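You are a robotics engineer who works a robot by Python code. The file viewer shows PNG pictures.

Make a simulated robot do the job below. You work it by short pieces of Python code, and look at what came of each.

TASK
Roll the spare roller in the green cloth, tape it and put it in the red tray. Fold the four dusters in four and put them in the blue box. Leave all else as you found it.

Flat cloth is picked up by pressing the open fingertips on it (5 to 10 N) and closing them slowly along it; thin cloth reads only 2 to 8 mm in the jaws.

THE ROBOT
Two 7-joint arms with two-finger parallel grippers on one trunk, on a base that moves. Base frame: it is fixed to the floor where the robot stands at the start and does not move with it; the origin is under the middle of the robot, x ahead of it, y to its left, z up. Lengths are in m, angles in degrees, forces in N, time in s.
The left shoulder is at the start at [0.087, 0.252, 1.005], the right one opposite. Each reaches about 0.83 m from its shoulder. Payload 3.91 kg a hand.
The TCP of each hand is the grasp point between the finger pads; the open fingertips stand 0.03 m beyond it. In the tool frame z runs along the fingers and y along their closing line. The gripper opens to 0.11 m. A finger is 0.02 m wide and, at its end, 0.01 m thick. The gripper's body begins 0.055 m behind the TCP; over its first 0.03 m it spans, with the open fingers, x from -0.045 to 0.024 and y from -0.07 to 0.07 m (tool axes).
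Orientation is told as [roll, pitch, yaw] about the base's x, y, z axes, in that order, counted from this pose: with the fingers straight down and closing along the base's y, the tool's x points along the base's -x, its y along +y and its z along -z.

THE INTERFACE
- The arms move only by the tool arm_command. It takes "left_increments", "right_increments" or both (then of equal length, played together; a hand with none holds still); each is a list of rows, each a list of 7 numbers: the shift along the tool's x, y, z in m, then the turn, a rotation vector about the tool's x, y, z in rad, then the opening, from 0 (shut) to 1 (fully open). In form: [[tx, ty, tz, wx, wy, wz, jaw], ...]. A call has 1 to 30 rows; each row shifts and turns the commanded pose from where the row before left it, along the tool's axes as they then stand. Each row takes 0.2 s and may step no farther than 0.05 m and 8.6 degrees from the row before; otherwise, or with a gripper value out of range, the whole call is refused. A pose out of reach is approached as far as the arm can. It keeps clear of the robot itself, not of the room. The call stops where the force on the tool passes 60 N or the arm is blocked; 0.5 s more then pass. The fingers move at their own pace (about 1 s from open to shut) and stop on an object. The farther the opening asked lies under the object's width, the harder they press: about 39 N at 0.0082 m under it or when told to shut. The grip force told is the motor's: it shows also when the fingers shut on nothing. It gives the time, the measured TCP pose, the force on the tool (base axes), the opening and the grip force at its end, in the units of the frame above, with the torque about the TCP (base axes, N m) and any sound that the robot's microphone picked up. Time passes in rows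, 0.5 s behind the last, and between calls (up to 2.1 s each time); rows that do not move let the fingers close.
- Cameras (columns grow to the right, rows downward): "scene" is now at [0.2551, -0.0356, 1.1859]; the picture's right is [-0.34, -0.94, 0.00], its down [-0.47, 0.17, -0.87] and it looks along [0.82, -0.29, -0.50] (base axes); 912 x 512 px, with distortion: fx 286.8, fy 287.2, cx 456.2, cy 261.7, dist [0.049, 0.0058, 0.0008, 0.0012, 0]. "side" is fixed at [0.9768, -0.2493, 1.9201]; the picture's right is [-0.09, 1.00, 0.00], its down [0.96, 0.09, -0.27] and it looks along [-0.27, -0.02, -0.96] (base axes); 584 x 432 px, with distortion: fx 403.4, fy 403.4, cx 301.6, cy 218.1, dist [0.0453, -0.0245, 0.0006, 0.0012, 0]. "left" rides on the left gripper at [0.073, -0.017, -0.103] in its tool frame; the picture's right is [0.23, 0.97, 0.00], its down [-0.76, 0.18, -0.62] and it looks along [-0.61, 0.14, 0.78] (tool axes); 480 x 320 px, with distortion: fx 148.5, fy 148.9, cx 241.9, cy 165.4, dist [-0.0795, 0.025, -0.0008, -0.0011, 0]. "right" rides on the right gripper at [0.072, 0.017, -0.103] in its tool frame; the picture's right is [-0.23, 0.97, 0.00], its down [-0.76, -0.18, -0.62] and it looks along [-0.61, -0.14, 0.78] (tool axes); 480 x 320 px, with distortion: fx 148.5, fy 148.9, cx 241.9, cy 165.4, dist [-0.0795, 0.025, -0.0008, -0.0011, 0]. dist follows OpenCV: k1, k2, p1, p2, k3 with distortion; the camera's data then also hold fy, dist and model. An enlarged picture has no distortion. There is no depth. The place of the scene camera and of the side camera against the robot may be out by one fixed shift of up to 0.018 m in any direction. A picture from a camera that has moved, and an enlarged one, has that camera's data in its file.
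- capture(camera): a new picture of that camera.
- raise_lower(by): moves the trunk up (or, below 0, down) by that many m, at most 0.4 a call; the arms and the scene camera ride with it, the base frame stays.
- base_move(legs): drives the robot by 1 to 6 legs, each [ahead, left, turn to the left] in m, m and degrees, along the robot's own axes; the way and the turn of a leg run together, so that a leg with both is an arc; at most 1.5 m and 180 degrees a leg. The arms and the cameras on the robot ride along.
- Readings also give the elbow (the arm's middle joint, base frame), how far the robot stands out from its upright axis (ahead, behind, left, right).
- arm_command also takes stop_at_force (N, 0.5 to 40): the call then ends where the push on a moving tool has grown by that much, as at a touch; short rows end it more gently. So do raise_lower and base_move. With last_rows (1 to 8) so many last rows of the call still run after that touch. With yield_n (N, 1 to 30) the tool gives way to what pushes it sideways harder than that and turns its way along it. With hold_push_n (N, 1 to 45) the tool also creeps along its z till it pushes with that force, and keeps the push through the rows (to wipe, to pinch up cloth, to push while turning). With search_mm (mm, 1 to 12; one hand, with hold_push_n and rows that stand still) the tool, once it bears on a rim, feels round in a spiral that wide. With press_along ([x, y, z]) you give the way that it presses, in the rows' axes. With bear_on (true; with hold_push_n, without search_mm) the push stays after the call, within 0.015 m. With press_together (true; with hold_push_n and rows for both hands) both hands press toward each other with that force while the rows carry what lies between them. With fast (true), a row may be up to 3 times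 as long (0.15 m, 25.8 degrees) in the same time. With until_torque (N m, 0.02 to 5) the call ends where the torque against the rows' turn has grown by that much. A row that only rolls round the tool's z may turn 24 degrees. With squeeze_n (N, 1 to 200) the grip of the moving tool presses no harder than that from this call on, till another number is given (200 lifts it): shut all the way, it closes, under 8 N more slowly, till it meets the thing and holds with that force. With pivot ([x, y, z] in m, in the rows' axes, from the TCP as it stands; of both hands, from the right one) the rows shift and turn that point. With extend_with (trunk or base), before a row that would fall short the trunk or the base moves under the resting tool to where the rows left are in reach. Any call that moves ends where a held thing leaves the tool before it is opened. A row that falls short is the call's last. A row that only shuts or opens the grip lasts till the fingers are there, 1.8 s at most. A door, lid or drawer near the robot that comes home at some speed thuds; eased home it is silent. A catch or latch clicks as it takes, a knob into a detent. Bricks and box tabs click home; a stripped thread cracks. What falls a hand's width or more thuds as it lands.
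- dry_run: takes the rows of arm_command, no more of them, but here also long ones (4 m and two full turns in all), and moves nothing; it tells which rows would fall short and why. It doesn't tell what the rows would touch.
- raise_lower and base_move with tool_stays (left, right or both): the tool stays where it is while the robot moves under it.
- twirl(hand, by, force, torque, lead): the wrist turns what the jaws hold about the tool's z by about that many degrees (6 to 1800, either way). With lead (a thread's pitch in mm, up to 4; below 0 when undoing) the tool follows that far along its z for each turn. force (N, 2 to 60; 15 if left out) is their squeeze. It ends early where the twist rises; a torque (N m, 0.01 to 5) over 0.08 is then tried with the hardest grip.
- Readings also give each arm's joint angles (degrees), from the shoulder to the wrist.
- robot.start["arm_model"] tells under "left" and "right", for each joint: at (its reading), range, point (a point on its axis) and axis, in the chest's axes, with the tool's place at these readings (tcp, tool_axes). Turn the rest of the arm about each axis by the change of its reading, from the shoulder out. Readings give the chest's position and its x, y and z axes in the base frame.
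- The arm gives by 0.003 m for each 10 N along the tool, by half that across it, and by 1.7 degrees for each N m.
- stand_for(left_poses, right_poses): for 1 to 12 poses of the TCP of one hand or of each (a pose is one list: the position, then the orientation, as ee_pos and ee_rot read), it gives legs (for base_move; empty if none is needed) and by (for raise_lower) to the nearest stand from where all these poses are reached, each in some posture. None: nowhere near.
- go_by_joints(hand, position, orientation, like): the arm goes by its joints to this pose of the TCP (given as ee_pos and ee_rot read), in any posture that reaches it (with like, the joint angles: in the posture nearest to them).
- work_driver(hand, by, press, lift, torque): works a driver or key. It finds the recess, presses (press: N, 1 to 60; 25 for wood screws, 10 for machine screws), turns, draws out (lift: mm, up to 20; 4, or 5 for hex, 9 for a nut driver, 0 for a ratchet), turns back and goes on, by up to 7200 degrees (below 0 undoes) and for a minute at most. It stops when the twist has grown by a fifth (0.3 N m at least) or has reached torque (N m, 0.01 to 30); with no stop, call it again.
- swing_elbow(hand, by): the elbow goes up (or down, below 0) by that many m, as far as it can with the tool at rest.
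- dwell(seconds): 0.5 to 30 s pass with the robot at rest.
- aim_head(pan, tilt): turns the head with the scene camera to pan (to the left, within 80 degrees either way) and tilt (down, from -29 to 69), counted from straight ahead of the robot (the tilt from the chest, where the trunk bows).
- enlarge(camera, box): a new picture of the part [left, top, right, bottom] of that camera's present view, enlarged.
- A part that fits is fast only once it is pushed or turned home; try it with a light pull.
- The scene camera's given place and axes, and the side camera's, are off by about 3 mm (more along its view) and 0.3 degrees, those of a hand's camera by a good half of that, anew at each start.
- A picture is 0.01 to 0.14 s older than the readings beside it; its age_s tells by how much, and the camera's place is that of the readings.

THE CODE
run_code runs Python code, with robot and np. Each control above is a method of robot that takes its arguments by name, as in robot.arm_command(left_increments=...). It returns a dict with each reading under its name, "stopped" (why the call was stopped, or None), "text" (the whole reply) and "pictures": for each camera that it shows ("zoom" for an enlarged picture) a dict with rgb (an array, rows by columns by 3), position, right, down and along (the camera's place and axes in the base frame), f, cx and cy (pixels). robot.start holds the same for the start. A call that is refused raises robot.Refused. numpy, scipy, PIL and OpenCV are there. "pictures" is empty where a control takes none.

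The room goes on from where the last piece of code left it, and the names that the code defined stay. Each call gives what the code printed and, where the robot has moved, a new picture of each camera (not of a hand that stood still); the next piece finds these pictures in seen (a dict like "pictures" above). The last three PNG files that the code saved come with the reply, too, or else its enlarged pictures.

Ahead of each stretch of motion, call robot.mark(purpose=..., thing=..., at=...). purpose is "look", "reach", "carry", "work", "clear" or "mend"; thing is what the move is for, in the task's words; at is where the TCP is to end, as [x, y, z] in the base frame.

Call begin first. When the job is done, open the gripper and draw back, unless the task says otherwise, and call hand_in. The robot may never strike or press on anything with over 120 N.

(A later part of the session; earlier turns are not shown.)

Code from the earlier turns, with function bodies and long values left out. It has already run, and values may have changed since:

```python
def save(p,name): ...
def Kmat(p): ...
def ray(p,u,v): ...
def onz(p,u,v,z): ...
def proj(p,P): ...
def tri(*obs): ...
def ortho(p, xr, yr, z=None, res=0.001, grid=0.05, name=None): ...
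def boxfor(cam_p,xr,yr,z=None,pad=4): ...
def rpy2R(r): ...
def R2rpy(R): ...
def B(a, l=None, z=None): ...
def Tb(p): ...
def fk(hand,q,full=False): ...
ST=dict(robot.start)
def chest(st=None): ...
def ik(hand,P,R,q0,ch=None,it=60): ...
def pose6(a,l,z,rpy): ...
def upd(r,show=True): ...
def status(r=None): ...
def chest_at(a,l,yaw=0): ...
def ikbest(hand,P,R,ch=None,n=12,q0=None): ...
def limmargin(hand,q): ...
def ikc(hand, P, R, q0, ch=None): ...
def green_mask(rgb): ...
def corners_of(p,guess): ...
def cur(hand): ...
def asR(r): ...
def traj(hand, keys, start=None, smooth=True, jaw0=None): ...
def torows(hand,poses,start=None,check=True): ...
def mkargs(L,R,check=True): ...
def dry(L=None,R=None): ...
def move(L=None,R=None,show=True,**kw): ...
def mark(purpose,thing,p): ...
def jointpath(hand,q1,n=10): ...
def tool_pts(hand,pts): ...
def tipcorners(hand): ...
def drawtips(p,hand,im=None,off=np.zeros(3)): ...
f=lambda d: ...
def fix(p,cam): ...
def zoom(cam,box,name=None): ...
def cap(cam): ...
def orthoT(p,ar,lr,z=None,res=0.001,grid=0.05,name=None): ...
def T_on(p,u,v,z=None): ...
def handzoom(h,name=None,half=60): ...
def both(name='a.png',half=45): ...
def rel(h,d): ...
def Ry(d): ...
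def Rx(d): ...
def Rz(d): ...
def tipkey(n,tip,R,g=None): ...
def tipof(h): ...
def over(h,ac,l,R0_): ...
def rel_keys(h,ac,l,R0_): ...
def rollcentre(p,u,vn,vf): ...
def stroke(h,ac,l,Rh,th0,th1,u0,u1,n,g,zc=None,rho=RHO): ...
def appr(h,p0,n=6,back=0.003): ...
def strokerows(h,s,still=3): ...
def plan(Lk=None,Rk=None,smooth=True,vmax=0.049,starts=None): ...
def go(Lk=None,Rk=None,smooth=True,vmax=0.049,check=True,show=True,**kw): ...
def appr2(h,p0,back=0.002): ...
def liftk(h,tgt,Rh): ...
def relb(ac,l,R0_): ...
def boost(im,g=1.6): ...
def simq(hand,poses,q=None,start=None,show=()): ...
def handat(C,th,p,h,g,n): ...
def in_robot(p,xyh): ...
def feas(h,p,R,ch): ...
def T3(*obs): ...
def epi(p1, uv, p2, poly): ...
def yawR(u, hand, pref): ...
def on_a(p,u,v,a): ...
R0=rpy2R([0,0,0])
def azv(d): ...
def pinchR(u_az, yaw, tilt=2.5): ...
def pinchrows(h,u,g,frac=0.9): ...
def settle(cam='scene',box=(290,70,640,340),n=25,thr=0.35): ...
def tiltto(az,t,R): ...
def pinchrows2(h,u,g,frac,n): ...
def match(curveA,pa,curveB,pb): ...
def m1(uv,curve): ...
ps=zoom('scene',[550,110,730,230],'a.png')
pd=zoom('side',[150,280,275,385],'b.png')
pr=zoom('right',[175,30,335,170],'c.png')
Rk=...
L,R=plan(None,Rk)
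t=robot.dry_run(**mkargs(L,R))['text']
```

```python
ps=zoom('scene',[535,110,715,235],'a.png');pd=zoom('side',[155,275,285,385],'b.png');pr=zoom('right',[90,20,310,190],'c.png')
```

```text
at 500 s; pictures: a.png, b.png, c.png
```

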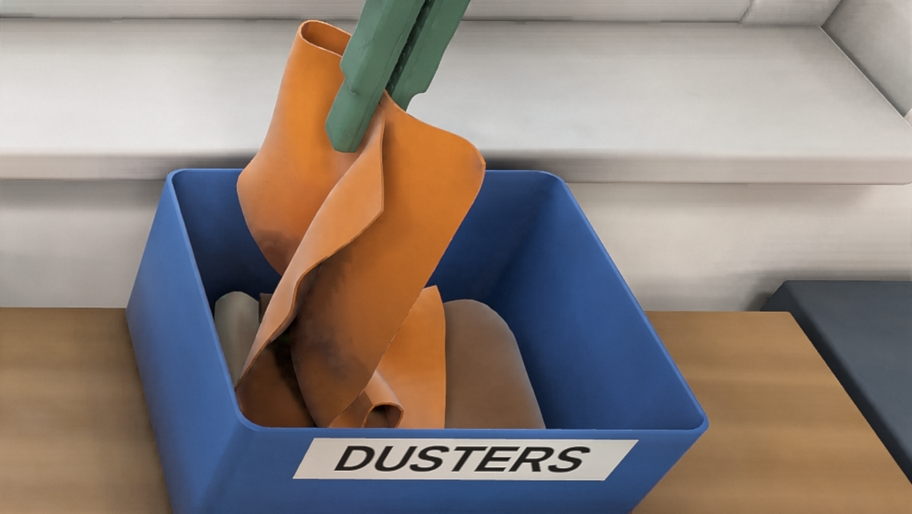

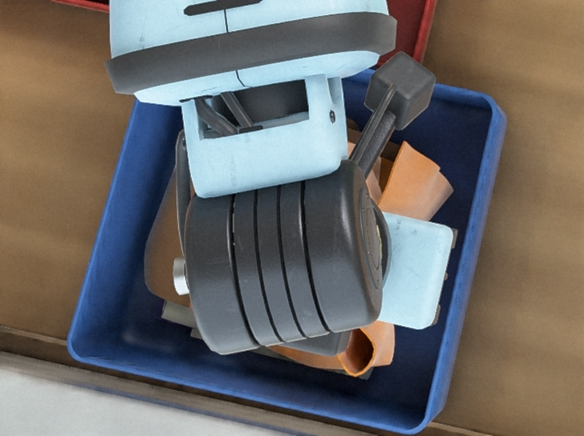

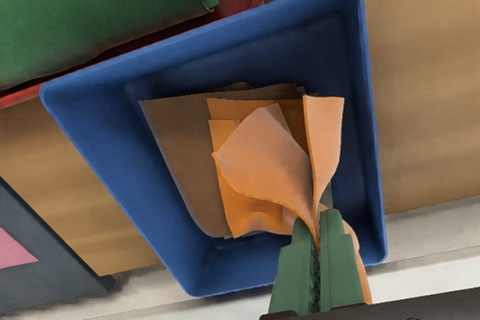

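```python
print('far corner',T3((ps,436,287),(pr,231,238)))
print('near bottom',T_on(pr,207,97,0.873),'near top',T_on(pr,208,120,0.876))
match([(443,330),(445,380),(444,425)],ps,[(231,238),(222,200),(214,160),(208,120),(207,97)],pr)
print('hump',T3((ps,400,410),(pr,240,121)), 'left bulge',T_on(pr,344,98,0.92))
a=zoom('scene',[570,160,660,225],'a.png');b=zoom('right',[165,50,275,155],'b.png')
```

```text
far corner (array([ 1.0835, -0.3929,  0.8681]), [0.0006, 0.0006])
near bottom [ 0.9525 -0.3521  0.873 ] near top [ 0.9677 -0.358   0.876 ]
(443, 330) [ 1.0291 -0.3734  0.884 ] [0. 0.] [221. 195.]
(445, 380) [ 0.9935 -0.3644  0.8817] [0. 0.] [213. 155.]
(444, 425) [ 0.9696 -0.36    0.8733] [0.0003 0.0003] [208. 123.]
hump (array([ 0.9731, -0.3329,  0.8807]), [0.0026, 0.0026]) left bulge [ 0.9741 -0.2451  0.92  ]
at 500 s; pictures: a.png, b.png
```

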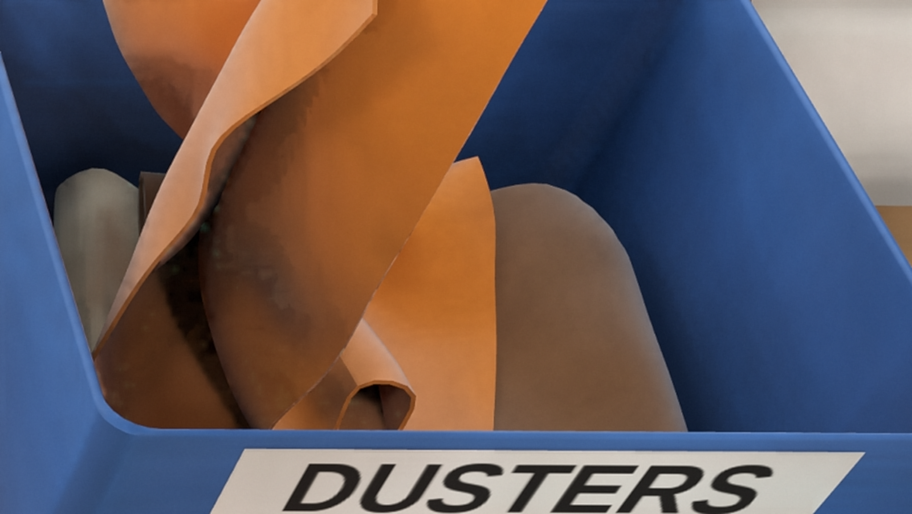

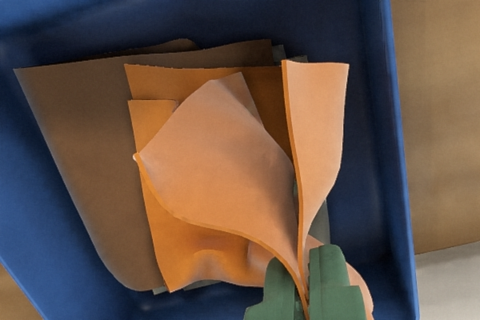

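```python
Rk1=[(4,(1.022,-0.335,1.125),Ry(-2)@R0,None),(5,(1.016,-0.417,1.175),Ry(-4.5)@R0,None)]
L,R1=plan(None,Rk1)
Rk2=[tipkey(2,(1.02,-0.397,1.129),Rx(-5)@Ry(-3.5)@R0),tipkey(3,(1.022,-0.346,1.112),Rx(-15)@Ry(-2.5)@R0),tipkey(3,(1.023,-0.289,1.081),Rx(-28)@Ry(-2)@R0),tipkey(3,(1.024,-0.245,1.037),Rx(-40)@Ry(-1.5)@R0)]
L,R=plan(None,Rk1+Rk2);print(len(R));print(robot.dry_run(**mkargs(None,R))['text'][:600])
print(np.round([np.r_[x[0]+0.03*x[1][:,2],x[1][:,2]] for x in R],3))
```

```text
20
every row is in reach
[[ 1.025 -0.289  1.029  0.007  0.003 -1.   ]
 [ 1.024 -0.304  1.055  0.017  0.002 -1.   ]
 [ 1.024 -0.32   1.078  0.026  0.001 -1.   ]
 [ 1.023 -0.335  1.095  0.035 -0.    -0.999]
 [ 1.022 -0.354  1.109  0.044  0.    -0.999]
 [ 1.021 -0.375  1.123  0.052  0.    -0.999]
 [ 1.019 -0.396  1.134  0.061  0.    -0.998]
 [ 1.019 -0.411  1.142  0.07   0.    -0.998]
 [ 1.018 -0.417  1.145  0.078  0.    -0.997]
 [ 1.019 -0.41   1.139  0.07  -0.044 -0.997]
 [ 1.02  -0.397  1.129  0.061 -0.087 -0.994]
 [ 1.021 -0.382  1.123  0.055 -0.145 -0.988]
 [ 1.021 -0.365  1.118  0.049 -0.202 -0.978]
 [ 1.022 -0.346  1.112  0.044 -0.259 -0.965]
 [ 1.022 -0.327  1.103  0.041 -0.331 -0.943]
 [ 1.023 -0.307  1.093  0.038 -0.401 -0.915]
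 [ 1.023 -0.289  1.081  0.035 -0.469 -0.882]
 [ 1.023 -0.273  1.068  0.032 -0.53  -0.848]
 [ 1.024 -0.258  1.053  0.029 -0.588 -0.809]
 [ 1.024 -0.245  1.037  0.026 -0.643 -0.766]]
at 500 s; pictures: scene, side
```

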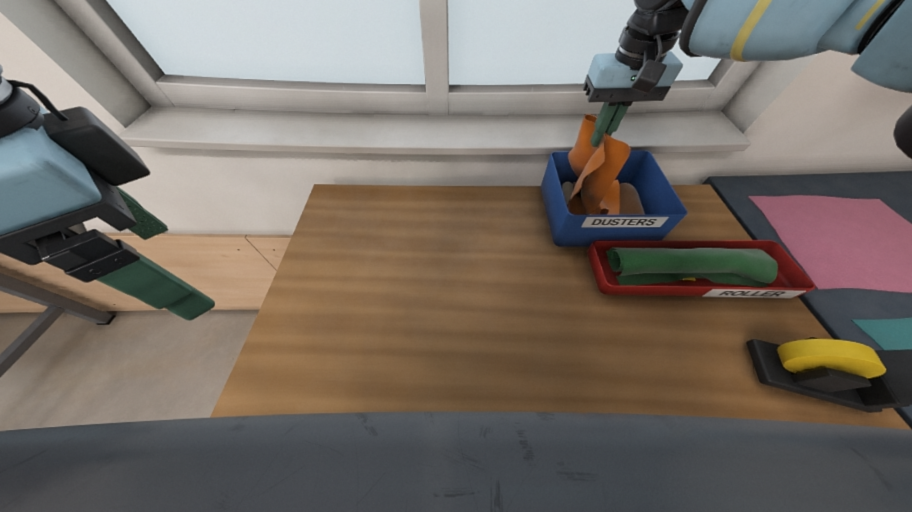

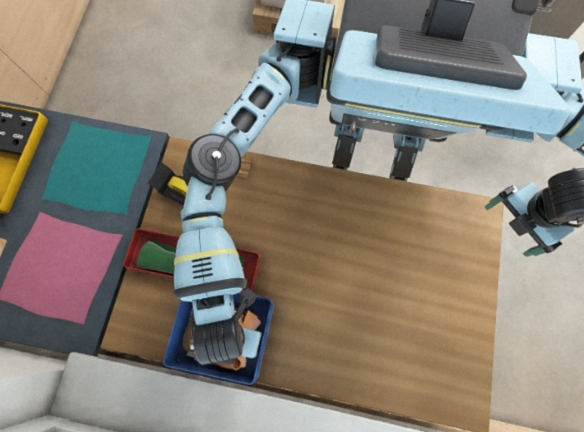

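```python
mark('mend','orange duster',Rk1[-1][1])
r=go(None,Rk1)
```

```text
t=502.6 stopped=None
 L T[0.6905 0.2399 1.1196] rpyT[ -0.1  -0.2 -45.1] F[ 0.2 -0.1 -0.4] gap 0.1101 grip 0 q[ 122   61  -68  133  114 -108   31]
 R T[ 1.0155 -0.4174  1.1746] rpyT[ 0.  -4.5  0.2] F[ 0.  -0.3 -0.3] gap 0.0026 grip 39 q[ 139   28 -111   32  109  -99    2]
  >> right joints allow a turn about the tool's z of: [170.0, -170.0] | stops so far: 1, the hardest at 63 N
at 503 s; pictures: scene, right, side
```

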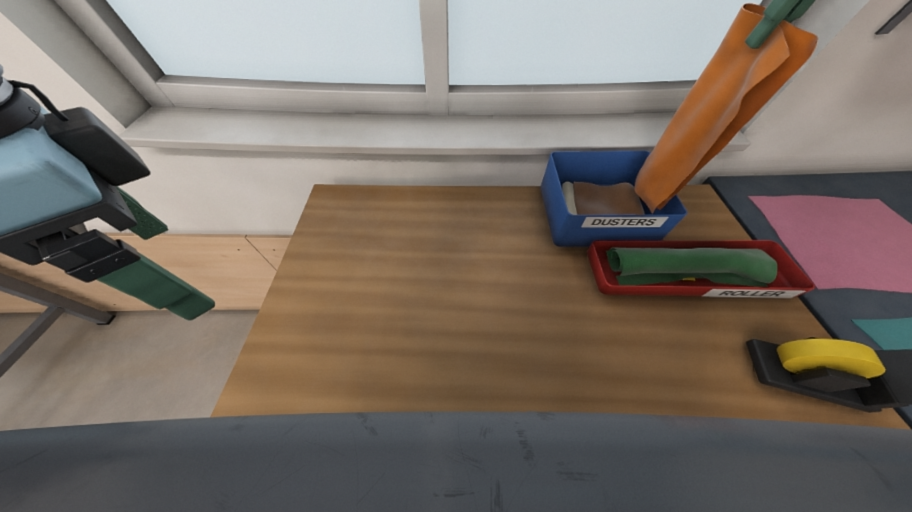

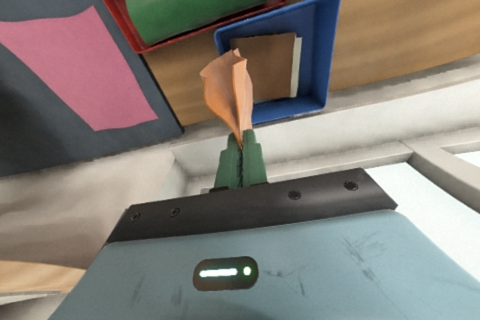

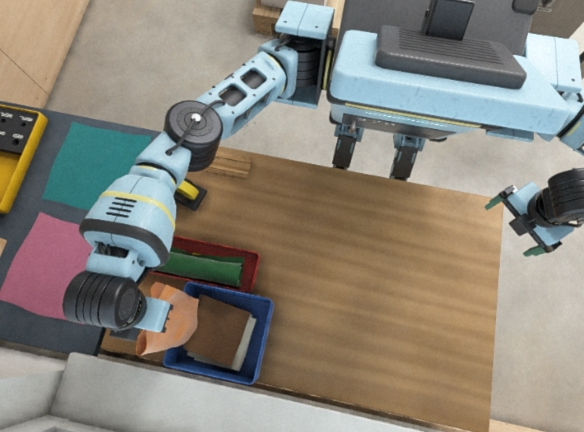

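```python
ps=zoom('scene',[590,80,790,230],'a.png');pd=zoom('side',[130,270,275,385],'b.png');pr=zoom('right',[175,30,335,170],'c.png')
```

```text
at 504 s; pictures: a.png, b.png, c.png
```

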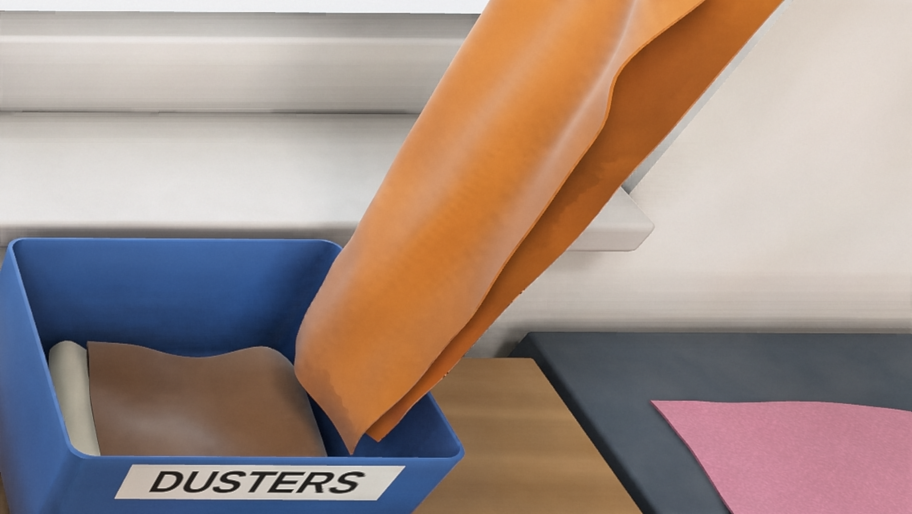

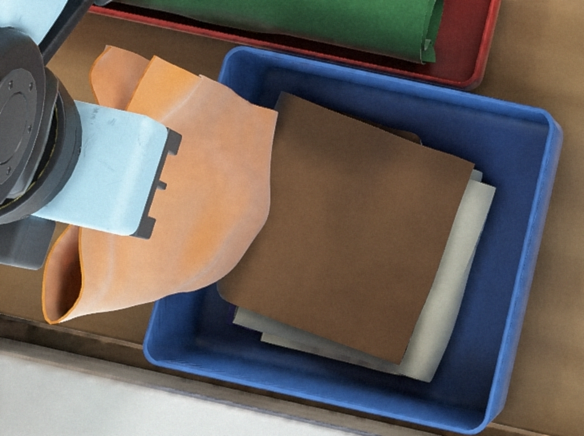

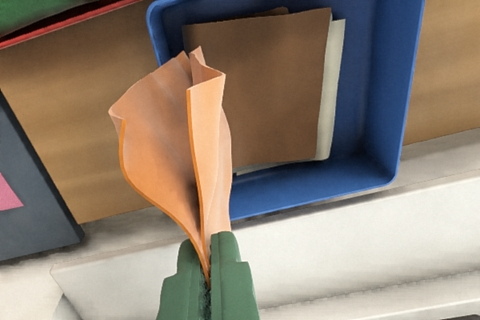

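```python
Rk2=[tipkey(2,(1.02,-0.403,1.122),Rx(-7)@Ry(-3.5)@R0),tipkey(3,(1.022,-0.353,1.104),Rx(-19)@Ry(-2.5)@R0),tipkey(3,(1.023,-0.297,1.072),Rx(-32)@Ry(-2)@R0),tipkey(3,(1.024,-0.253,1.03),Rx(-43)@Ry(-1.5)@R0)]
mark('work','orange duster',Rk2[-1][1])
r=go(None,Rk2)
```

```text
t=506.7 stopped=None
 L T[0.6904 0.2396 1.1199] rpyT[  0.   -0.2 -45.1] F[ 0.  -0.1  0. ] gap 0.1101 grip 0 q[ 122   61  -68  133  114 -108   31]
 R T[ 1.0237 -0.2322  1.0528] rpyT[-43.1  -1.3   1.1] F[-0.7  0.2 -0.5] gap 0.0026 grip 39 q[ 129    0 -129   40   93 -101   31]
  >> right joints allow a turn about the tool's z of: [140.0, -200.0] | stops so far: 1, the hardest at 63 N
at 507 s; pictures: scene, right, side
```

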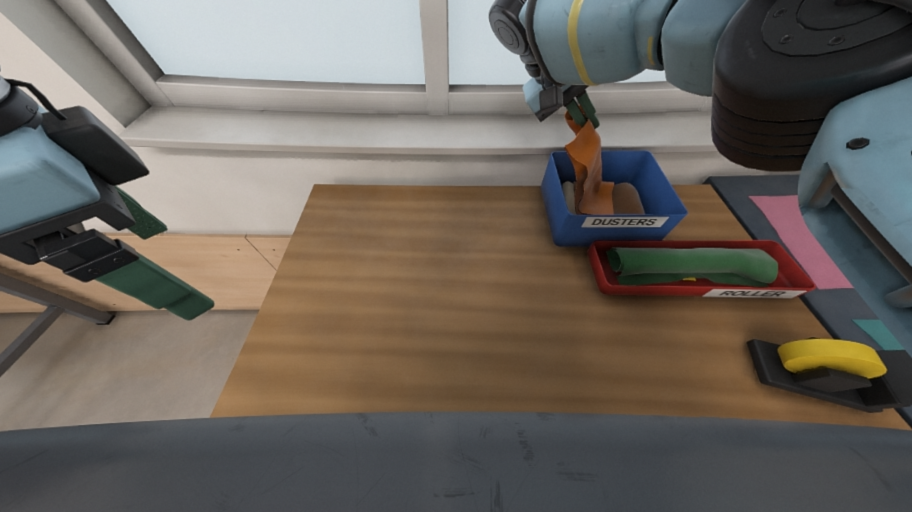

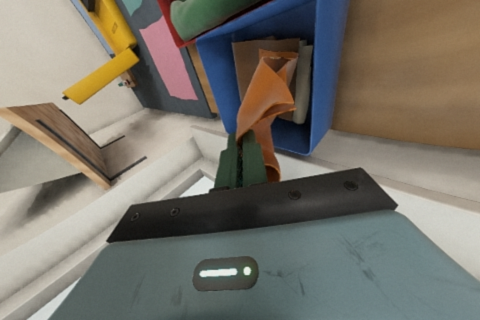

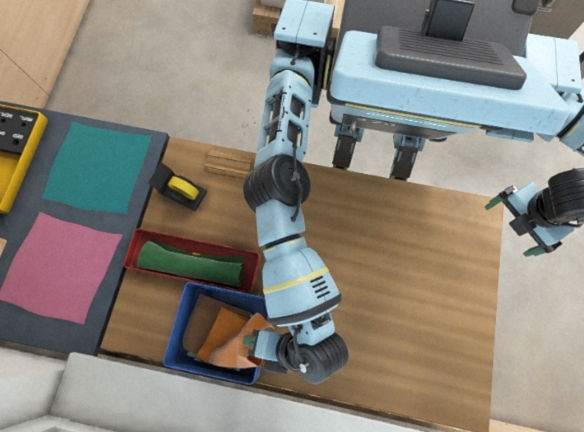

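```python
ps=zoom('scene',[535,110,715,235],'a.png');pd=zoom('side',[155,275,285,385],'b.png');pr=zoom('right',[140,20,340,190],'c.png')
```

```text
at 507 s; pictures: a.png, b.png, c.png
```

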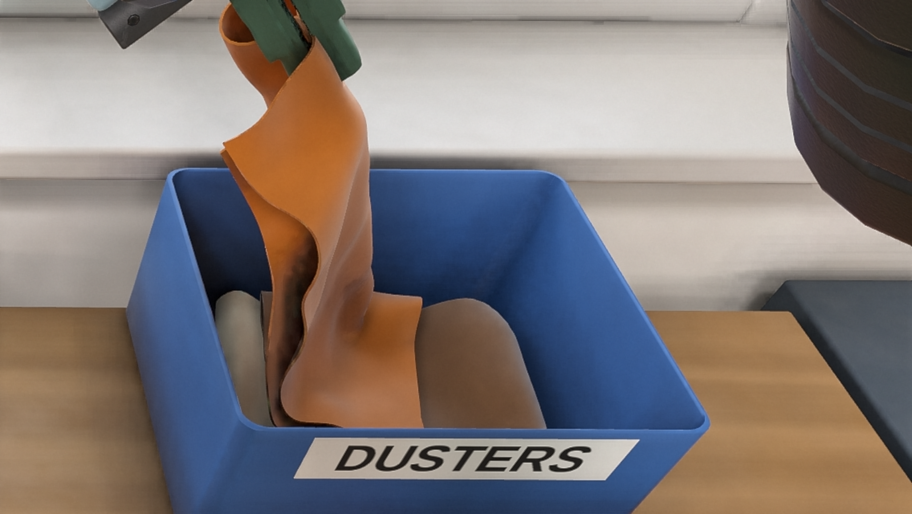

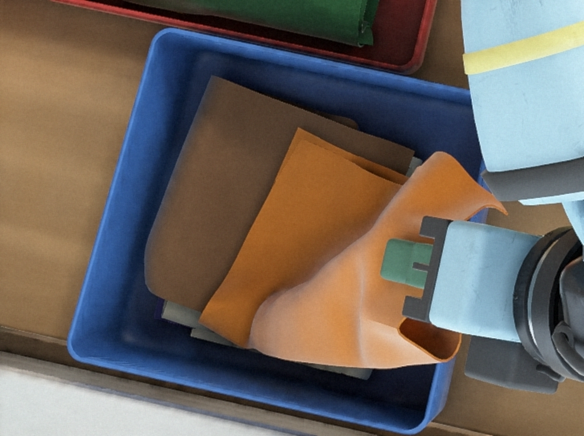

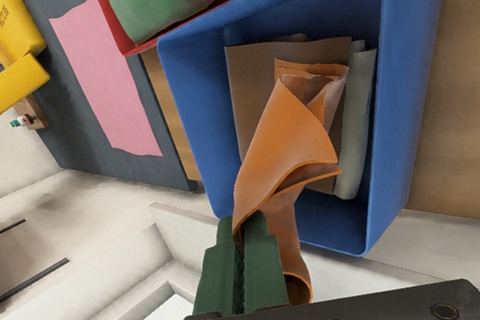

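```python
print('far corner',T3((ps,422,297),(pd,200,320)))
print('near corner',T3((pd,298,128),(pr,275,58)), T_on(pd,298,128,0.873))
print('near edge bottom',T_on(pd,412,150,0.868),T_on(pd,406,176,0.868), 'upper', T_on(pd,303,140,0.875),T_on(pd,402,184,0.875))
print('far edge',T_on(pd,240,347,0.865),T3((ps,373,292),(pd,250,346)))
print('mid end',T_on(pd,250,235,0.875))
print('top near corner',T3((ps,224,145),(pd,508,215),(pr,338,163)))
print('top crease',T3((ps,222,25),(pd,450,360)))
print(tipof('right'))
a=zoom('side',[185,295,275,375],'a.png')
```

```text
far corner (array([ 1.0891, -0.392 ,  0.8559]), [0.0003, 0.0003])
near corner (array([ 0.962 , -0.3652,  0.8363]), [0.0002, 0.0002]) [ 0.9631 -0.3577  0.873 ]
near edge bottom [ 0.9618 -0.284   0.868 ] [ 0.9782 -0.284   0.868 ] upper [ 0.9697 -0.3524  0.875 ] [ 0.9835 -0.2844  0.875 ]
far edge [ 1.0988 -0.3611  0.865 ] (array([ 1.0961, -0.3614,  0.8546]), [0.0046, 0.0046])
mid end [ 1.0325 -0.3702  0.875 ]
top near corner (array([ 0.9889, -0.2047,  1.0181]), [0.0023, 0.001, 0.0031])
top crease (array([ 1.0656, -0.2186,  1.0291]), [0.0001, 0.0001])
[ 1.0245 -0.2527  1.0309]
at 507 s; pictures: a.png
```

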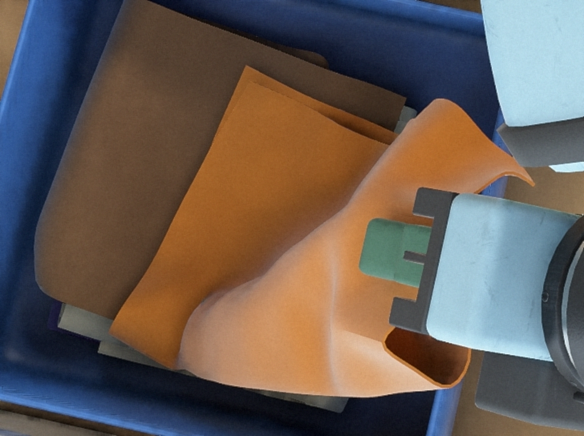

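```python
def RF(roll,yaw): return Rz(yaw)@Rx(roll)@R0
Rk=[tipkey(3,(1.028,-0.256,0.985),RF(-24,-5)),tipkey(4,(1.034,-0.292,0.953),RF(0,-11)),tipkey(2,(1.033,-0.33,0.92),RF(11,-14)),tipkey(2,(1.031,-0.349,0.90),RF(15,-15))]
L,R=plan(None,Rk);t=robot.dry_run(**mkargs(L,R))['text'];print(len(R),t[:300])
print(Rk[-1][2][:,2],Rk[-1][2][:,0])
if t.startswith('every row'):
    mark('work','orange duster',Rk[-1][1])
    r=go(None,Rk)
```

```text
11 every row is in reach
[ 0.067   0.25   -0.9659] [-0.9659  0.2588  0.    ]
t=509.8 stopped=None
 L T[0.6904 0.2401 1.1197] rpyT[  0.   -0.2 -45.1] F[ 0.   0.  -0.1] gap 0.1101 grip 0 q[ 122   61  -68  133  114 -108   31]
 R T[ 1.0283 -0.3566  0.9286] rpyT[ 15.1   0.1 -15.1] F[ 0.  -0.6 -0.4] gap 0.0026 grip 39 q[ 114   35 -104   46  114  -74   23]
  >> right joints allow a turn about the tool's z of: [150.0, -190.0] | stops so far: 1, the hardest at 63 N
at 510 s; pictures: scene, right, side
```

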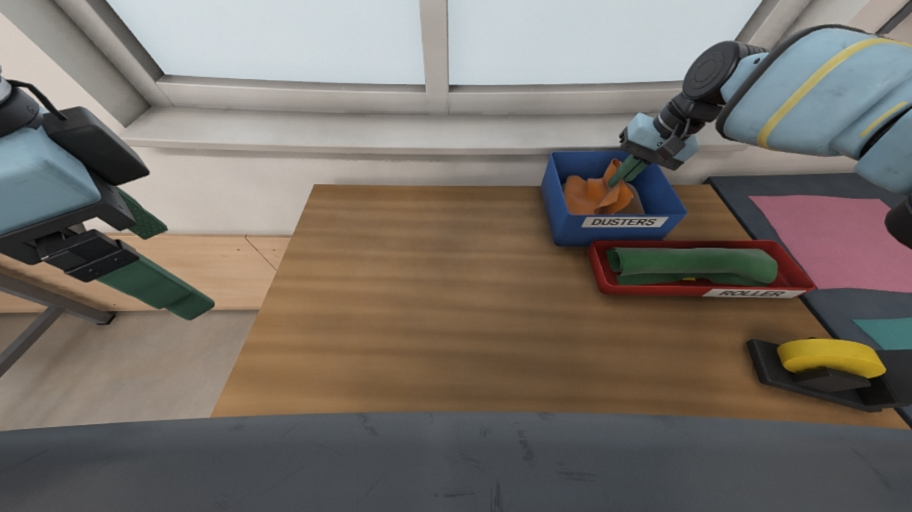

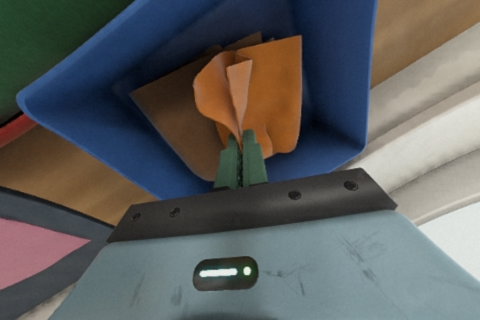

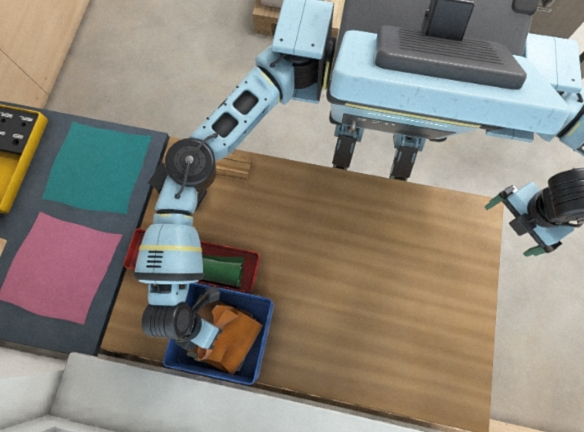

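```python
ps=zoom('scene',[545,140,695,230],'a.png');pd=zoom('side',[165,280,280,385],'b.png');pr=zoom('right',[130,20,370,190],'c.png');print(tipof('right'))
```

```text
[ 1.0303 -0.3491  0.8996]
at 510 s; pictures: a.png, b.png, c.png
```

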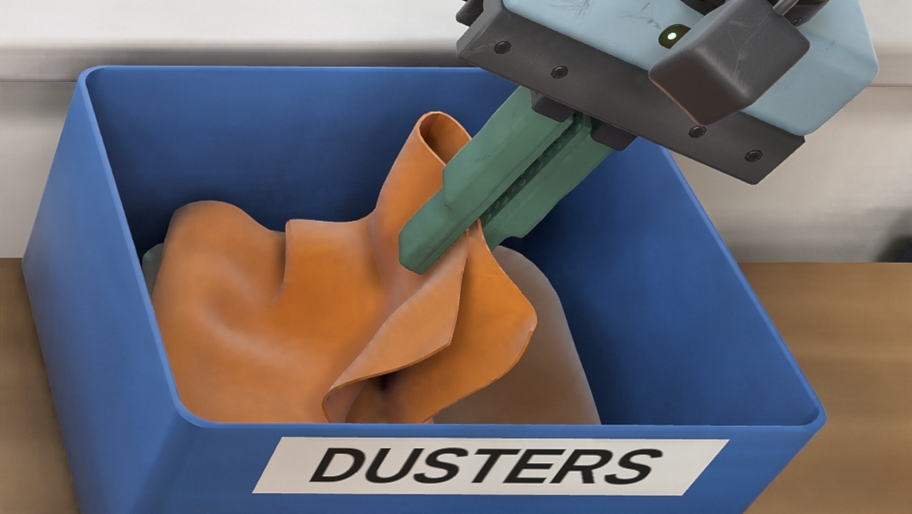

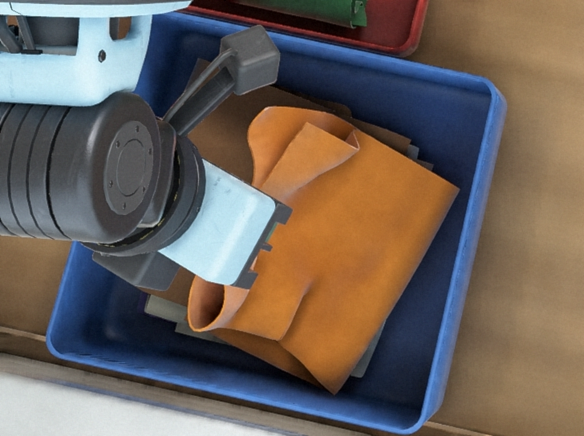

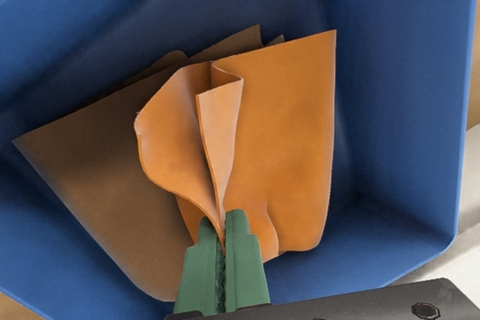

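```python
print('crease near',T3((pd,460,188),(pr,336,30)))
print('crease far',T3((pd,335,395),(pr,312,249)))
print('outer top corner',T3((ps,450,343),(pd,306,123),(pr,196,96)))
print('outer bulge',T3((ps,326,395),(pd,359,147),(pr,243,80)))
print('inner top corner',T3((ps,535,322),(pd,250,130),(pr,136,120)))
print('crease top',T3((ps,436,113),(pd,198,331)))
print('free end vis',T_on(pr,178,198,0.872),T_on(pr,196,243,0.86))
```

```text
crease near (array([ 0.9843, -0.2456,  0.8682]), [0.0008, 0.0008])
crease far (array([ 1.1153, -0.293 ,  0.8586]), [0.0007, 0.0007])
outer top corner (array([ 0.9666, -0.3351,  0.9161]), [0.0019, 0.0023, 0.0032])
outer bulge (array([ 0.9742, -0.3069,  0.8837]), [0.0022, 0.002, 0.0032])
inner top corner (array([ 0.9694, -0.3616,  0.9227]), [0.002, 0.0098, 0.0096])
crease top (array([ 1.0904, -0.3677,  0.9187]), [0.0002, 0.0002])
free end vis [ 1.0101 -0.3631  0.872 ] [ 1.0494 -0.3723  0.86  ]
at 510 s; pictures: none, as the robot has not moved
```

```python
P0,Rr=cur('right');d=np.array([-0.26,-0.966,0])
Rk=[(2,P0+0.014*d+[0,0,0.001],None,0.035),(3,P0+0.046*d+[0,0,0.010],None,0.035),(3,P0+0.056*d+[-0.01,0,0.09],None,0.035)]
mark('clear','orange duster',Rk[-1][1])
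r=go(None,Rk)
```

```text
t=511.8 stopped=None
 L T[0.6904 0.2401 1.1195] rpyT[ -0.1  -0.2 -45.1] F[ 0.2 -0.2 -0.3] gap 0.1101 grip 0 q[ 122   61  -68  133  114 -108   31]
 R T[ 1.0043 -0.4107  1.0185] rpyT[ 15.    0.  -15.1] F[ 0.  -0.3 -0.5] gap 0.0346 grip 0 q[ 124   43 -103   51  114  -83   22]
  >> right joints allow a turn about the tool's z of: [150.0, -190.0] | stops so far: 1, the hardest at 63 N
at 512 s; pictures: scene, right, side
```

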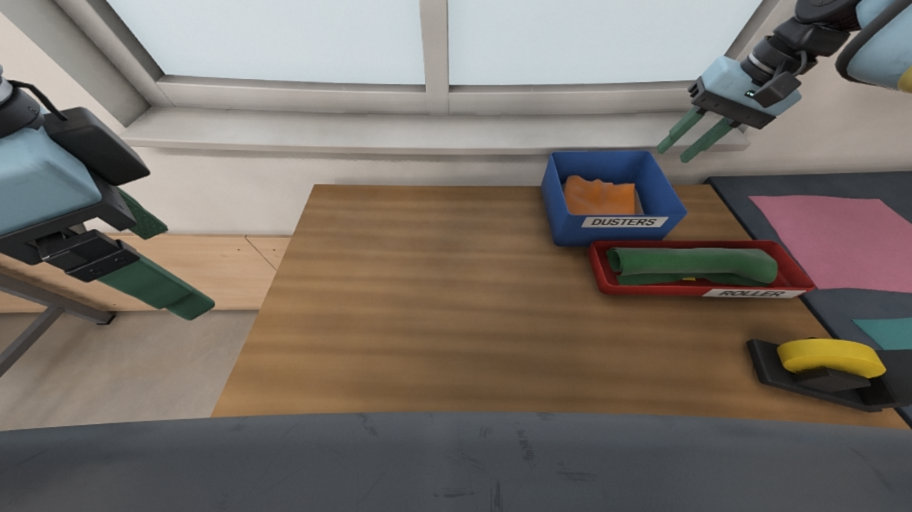

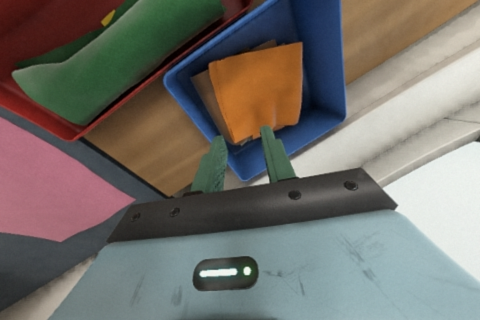

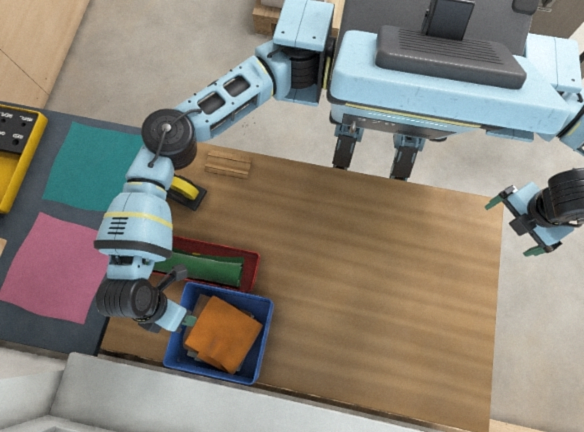

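```python
ps=zoom('scene',[545,140,695,230],'a.png');pd=zoom('side',[165,280,280,385],'b.png');pr=zoom('right',[180,20,380,190],'c.png');print(tipof('right'))
```

```text
[ 1.0064 -0.4032  0.9895]
at 512 s; pictures: a.png, b.png, c.png
```

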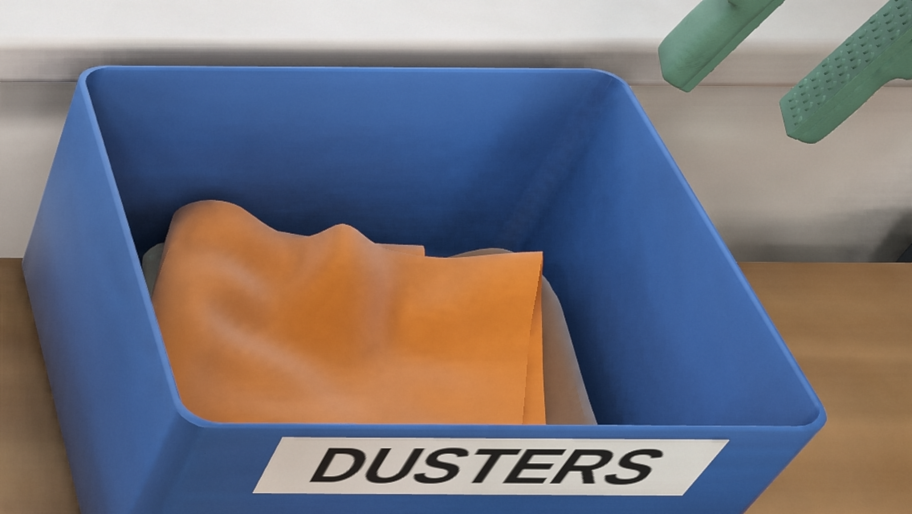

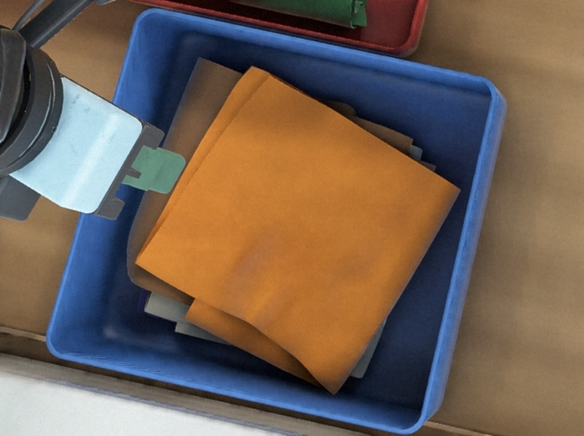

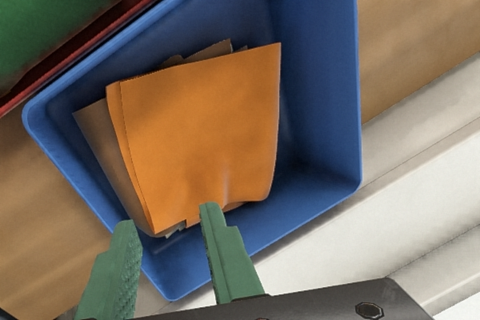

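```python
tf=T3((ps,542,252),(pd,136,263),(pr,153,237));print('top far corner',tf)
lf=T3((ps,424,246),(pd,186,320));print('low far corner',lf)
print('top near outer',T3((pd,270,76),(pr,121,82)))
print('top near inner',T3((pd,252,66),(pr,106,86)))
print('crease near',T3((pd,460,188),(pr,280,43)),'crease far',T3((pd,335,395),(pr,268,199)))
print('offset',np.linalg.norm((tf[0]-lf[0])[:2]))
a=zoom('right',[195,35,255,100],'a.png');b=zoom('side',[190,285,240,322],'b.png')
```

```text
top far corner (array([ 1.0665, -0.423 ,  0.8734]), [0.0022, 0.0015, 0.0033])
low far corner (array([ 1.0924, -0.3919,  0.8518]), [0.0006, 0.0006])
top near outer (array([ 0.9429, -0.3751,  0.8681]), [0.0006, 0.0006])
top near inner (array([ 0.9394, -0.3868,  0.8709]), [0.0006, 0.0006])
crease near (array([ 0.984 , -0.2455,  0.868 ]), [0.0012, 0.0012]) crease far (array([ 1.1129, -0.2901,  0.8661]), [0.0017, 0.0017])
offset 0.04047293723153895
at 512 s; pictures: a.png, b.png
```

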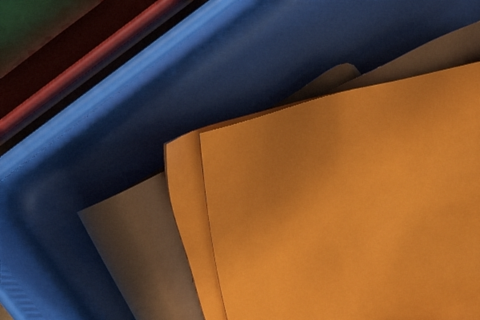

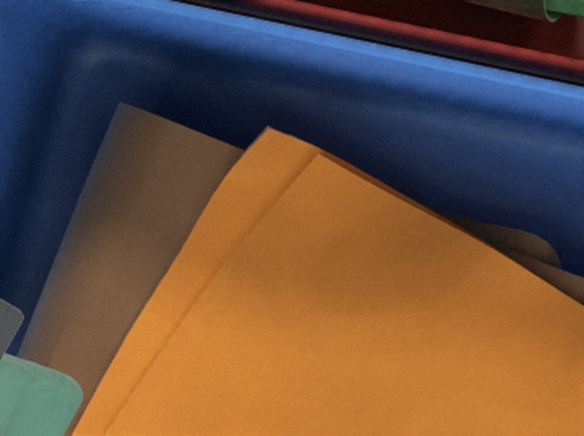

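```python
pd=zoom('side',[165,280,280,385],'b.png')
g=pd['rgb'].astype(int)
print([tuple(g[190,x]) for x in range(455,500,3)])
for uv in [(477,190),(483,190),(330,412),(330,418),(200,385),(96,190),(300,42)]: print(uv,T_on(pd,*uv,0.921))
pd2=zoom('side',[215,305,280,385],'a.png');pr2=zoom('right',[250,25,350,140],'c.png')
print('ridge',T3((ps,342,225),(pd,258,328)))
print('loop top',T3((ps,215,201),(pd,315,380)))
```

```text
[(np.int64(112), np.int64(76), np.int64(51)), (np.int64(98), np.int64(74), np.int64(63)), (np.int64(34), np.int64(32), np.int64(48)), (np.int64(22), np.int64(29), np.int64(49)), (np.int64(26), np.int64(32), np.int64(55)), (np.int64(27), np.int64(48), np.int64(84)), (np.int64(79), np.int64(121), np.int64(186)), (np.int64(57), np.int64(94), np.int64(152)), (np.int64(69), np.int64(98), np.int64(151)), (np.int64(78), np.int64(99), np.int64(141)), (np.int64(95), np.int64(104), np.int64(133)), (np.int64(98), np.int64(96), np.int64(111)), (np.int64(100), np.int64(83), np.int64(64)), (np.int64(100), np.int64(82), np.int64(62)), (np.int64(102), np.int64(86), np.int64(67))]
(477, 190) [ 0.9843 -0.231   0.921 ]
(483, 190) [ 0.9836 -0.2276  0.921 ]
(330, 412) [ 1.1165 -0.2843  0.921 ]
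(330, 418) [ 1.1196 -0.2836  0.921 ]
(200, 385) [ 1.1173 -0.3587  0.921 ]
(96, 190) [ 1.0279 -0.445   0.921 ]
(300, 42) [ 0.9231 -0.3515  0.921 ]
ridge (array([ 1.0859, -0.3469,  0.8684]), [0.0024, 0.0024])
loop top (array([ 1.1092, -0.3051,  0.8612]), [0.0006, 0.0006])
at 512 s; pictures: b.png, a.png, c.png
```

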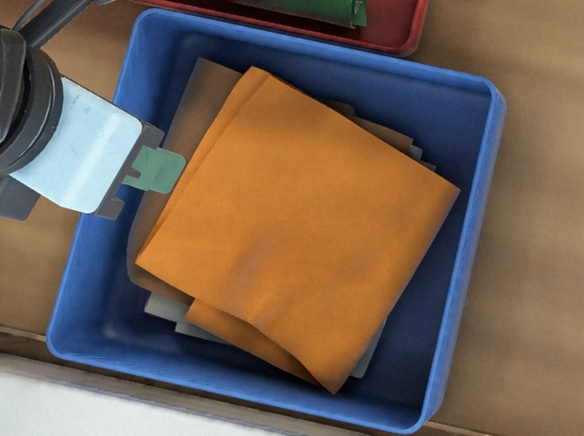

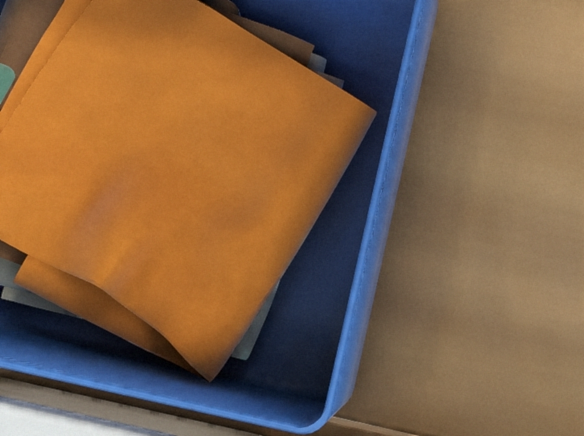

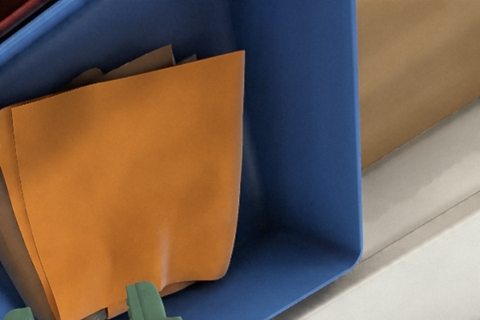

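```python
import cv2
from scipy.ndimage import map_coordinates,gaussian_filter
A=zoom('side',[195,305,255,360]);Bp=zoom('right',[215,55,305,135]);C=zoom('scene',[560,170,650,220])
def rect(p,z,aa,ll):
    P=np.array([B([a,l,z]) for a,l in [(aa[0],ll[0]),(aa[-1],ll[0]),(aa[0],ll[-1])]])
    u=np.linspace(0,1,len(aa))[:,None,None];v=np.linspace(0,1,len(ll))[None,:,None]
    G=P[0]+u*(P[1]-P[0])+v*(P[2]-P[0]);uv=proj(p,G.reshape(-1,3))
    g=np.log(p['rgb'][...,:2].astype(float).mean(2)+5)
    im=map_coordinates(gaussian_filter(g,1.0),[uv[:,1],uv[:,0]],order=1,mode='nearest').reshape(len(aa),len(ll))
    return gaussian_filter(im,1.2)-gaussian_filter(im,6)
aa=np.arange(0.97,1.08,0.001);ll=np.arange(-0.385,-0.28,0.001);zs=np.arange(0.85,0.905,0.002)
def ncc(x,y,s=12):
    return gaussian_filter(x*y,s)/np.sqrt(gaussian_filter(x*x,s)*gaussian_filter(y*y,s))
S=[]
for z in zs:
    a_,b_,c_=[rect(p,z,aa,ll) for p in (A,Bp,C)];S.append([ncc(a_,b_),ncc(a_,c_),ncc(b_,c_)])
S=np.array(S)
for a,l in [(1.0,-0.325),(1.028,-0.335),(1.056,-0.345),(1.01,-0.30),(1.06,-0.32),(1.0,-0.36)]:
    i=int((a-aa[0])*1000);j=int((l-ll[0])*1000)
    print(a,l,[(round(float(zs[S[:,k,i,j].argmax()]),3),round(float(S[:,k,i,j].max()),2)) for k in range(3)])
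```

```text
1.0 -0.325 [(0.864, 0.75), (0.864, 0.49), (0.864, 0.49)]
1.028 -0.335 [(0.856, 0.38), (0.852, 0.4), (0.864, 0.34)]
1.056 -0.345 [(0.888, 0.43), (0.86, 0.56), (0.876, 0.51)]
1.01 -0.3 [(0.864, 0.52), (0.864, 0.39), (0.862, 0.37)]
1.06 -0.32 [(0.886, 0.35), (0.86, 0.46), (0.854, 0.4)]
1.0 -0.36 [(0.86, 0.84), (0.864, 0.65), (0.864, 0.6)]
at 512 s; pictures: 1008_zoom.png, 1009_zoom.png, 1010_zoom.png
```

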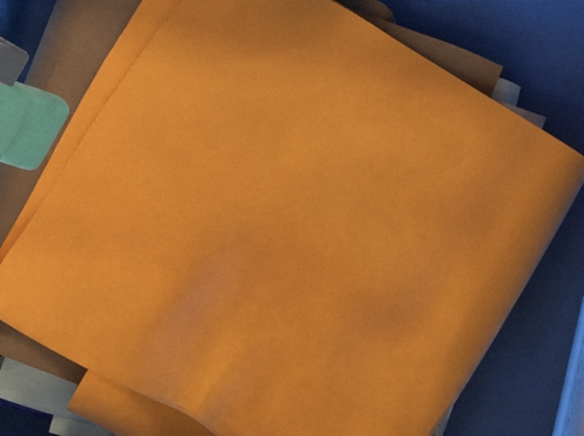

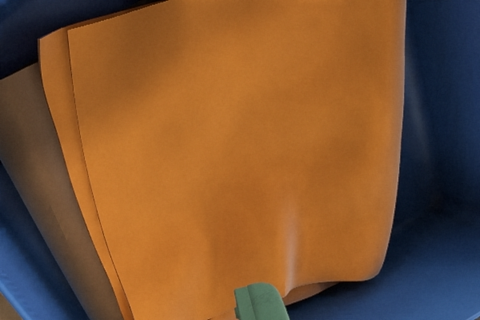

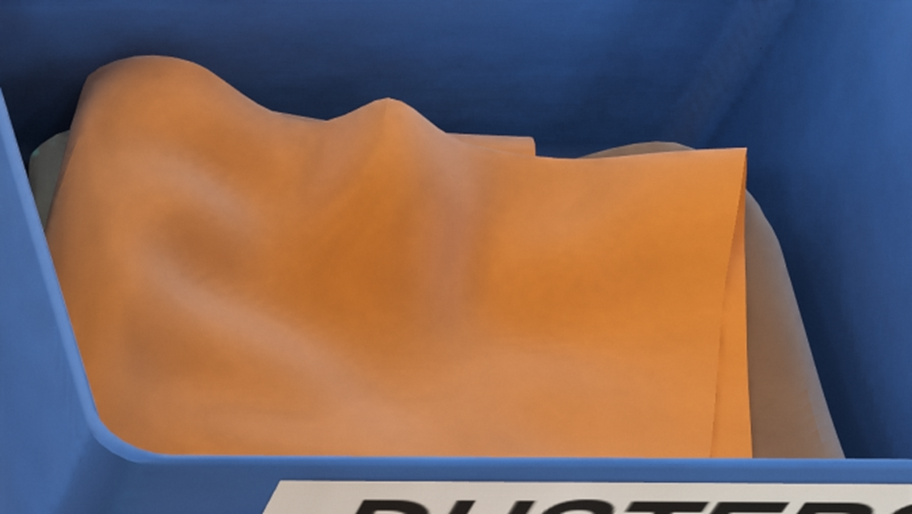

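```python
Rs=rpy2R([0,0,70]);print(Rs[:,1])
Rk=[tipkey(8,(1.025,-0.34,0.935),Rz(55)@Rx(3)@R0,0.045),tipkey(3,(1.028,-0.330,0.875),Rs,0.045)]
mark('mend','orange duster',tipkey(1,(1.028,-0.330,0.863),Rs)[1])
r=go(None,Rk)
ps=zoom('scene',[545,150,680,230],'a.png');pr=zoom('right',[150,40,330,190],'c.png')
```

```text
[-0.9397  0.342   0.    ]
t=514.6 stopped=None
 L T[0.6906 0.2401 1.1197] rpyT[ -0.1  -0.2 -45.1] F[ 0.   0.2 -0.1] gap 0.1101 grip 0 q[ 122   61  -68  133  114 -108   31]
 R T[ 1.0279 -0.3291  0.9047] rpyT[ 0.1 -0.2 70.2] F[ 0.1 -0.5 -0.4] gap 0.0445 grip 0 q[ 113   27 -105   45  101  -78  -53]
  >> right joints allow a turn about the tool's z of: [230.0, -120.0] | stops so far: 1, the hardest at 63 N
at 515 s; pictures: scene, right, side, a.png, c.png
```

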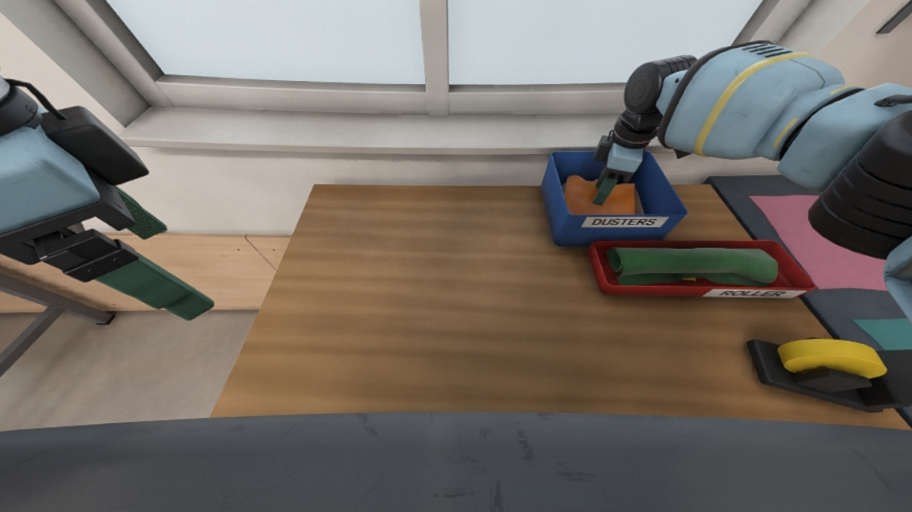

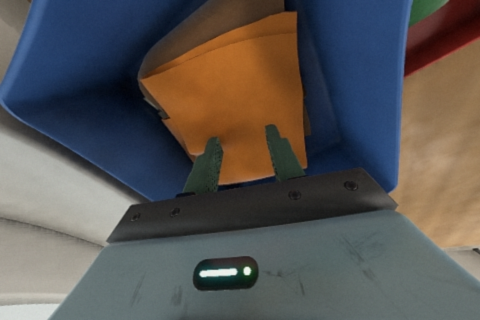

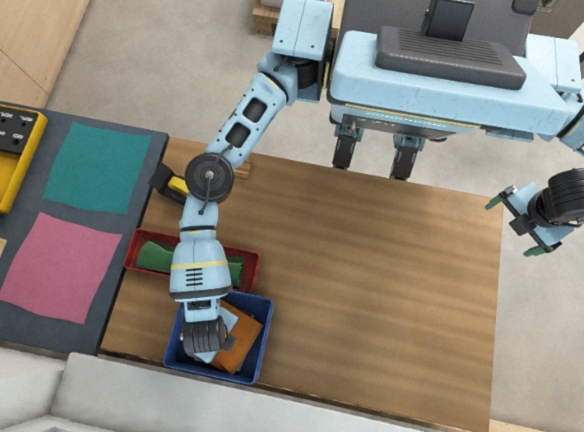

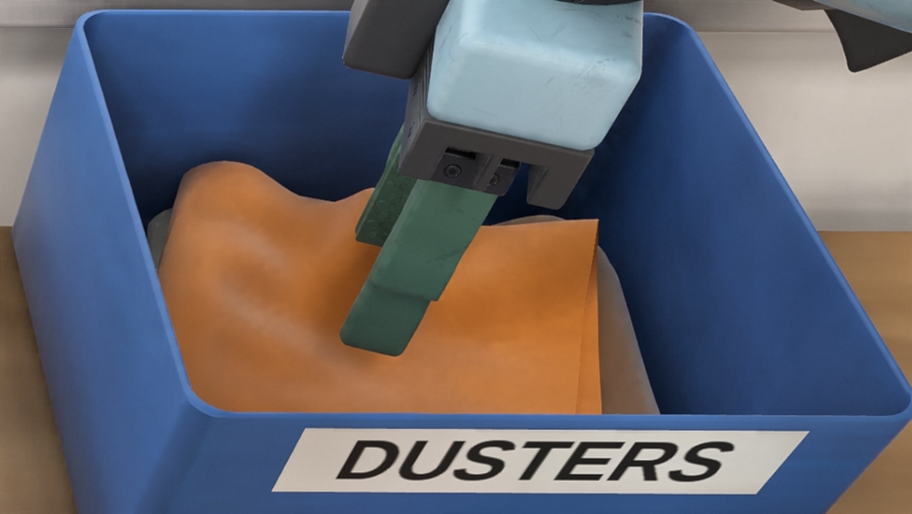

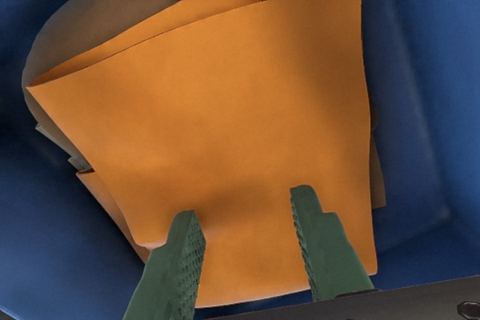

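```python
Rk=[tipkey(6,(1.028,-0.330,0.855),Rs,0.045)]
r=go(None,Rk,smooth=False,stop_at_force=1.0)
print(tipof('right'),ST['right_force'])
ps=zoom('scene',[545,150,680,230],'a.png');pr=zoom('right',[120,0,340,190],'c.png')
```

```text
t=516.2 stopped=None
 L T[0.6905 0.24   1.1196] rpyT[ -0.1  -0.2 -45.1] F[-0.2  0.1 -0.2] gap 0.1101 grip 0 q[ 122   61  -68  133  114 -108   31]
 R T[ 1.0276 -0.3304  0.8852] rpyT[ 0.1 -0.3 70. ] F[ 0.1 -0.3 -0.2] gap 0.0445 grip 0 q[ 112   26 -107   43  102  -76  -54]
  >> right joints allow a turn about the tool's z of: [230.0, -120.0] | stops so far: 1, the hardest at 63 N
[ 1.0276 -0.3303  0.8552] [0.1, -0.3, -0.2]
at 516 s; pictures: scene, right, side, a.png, c.png
```

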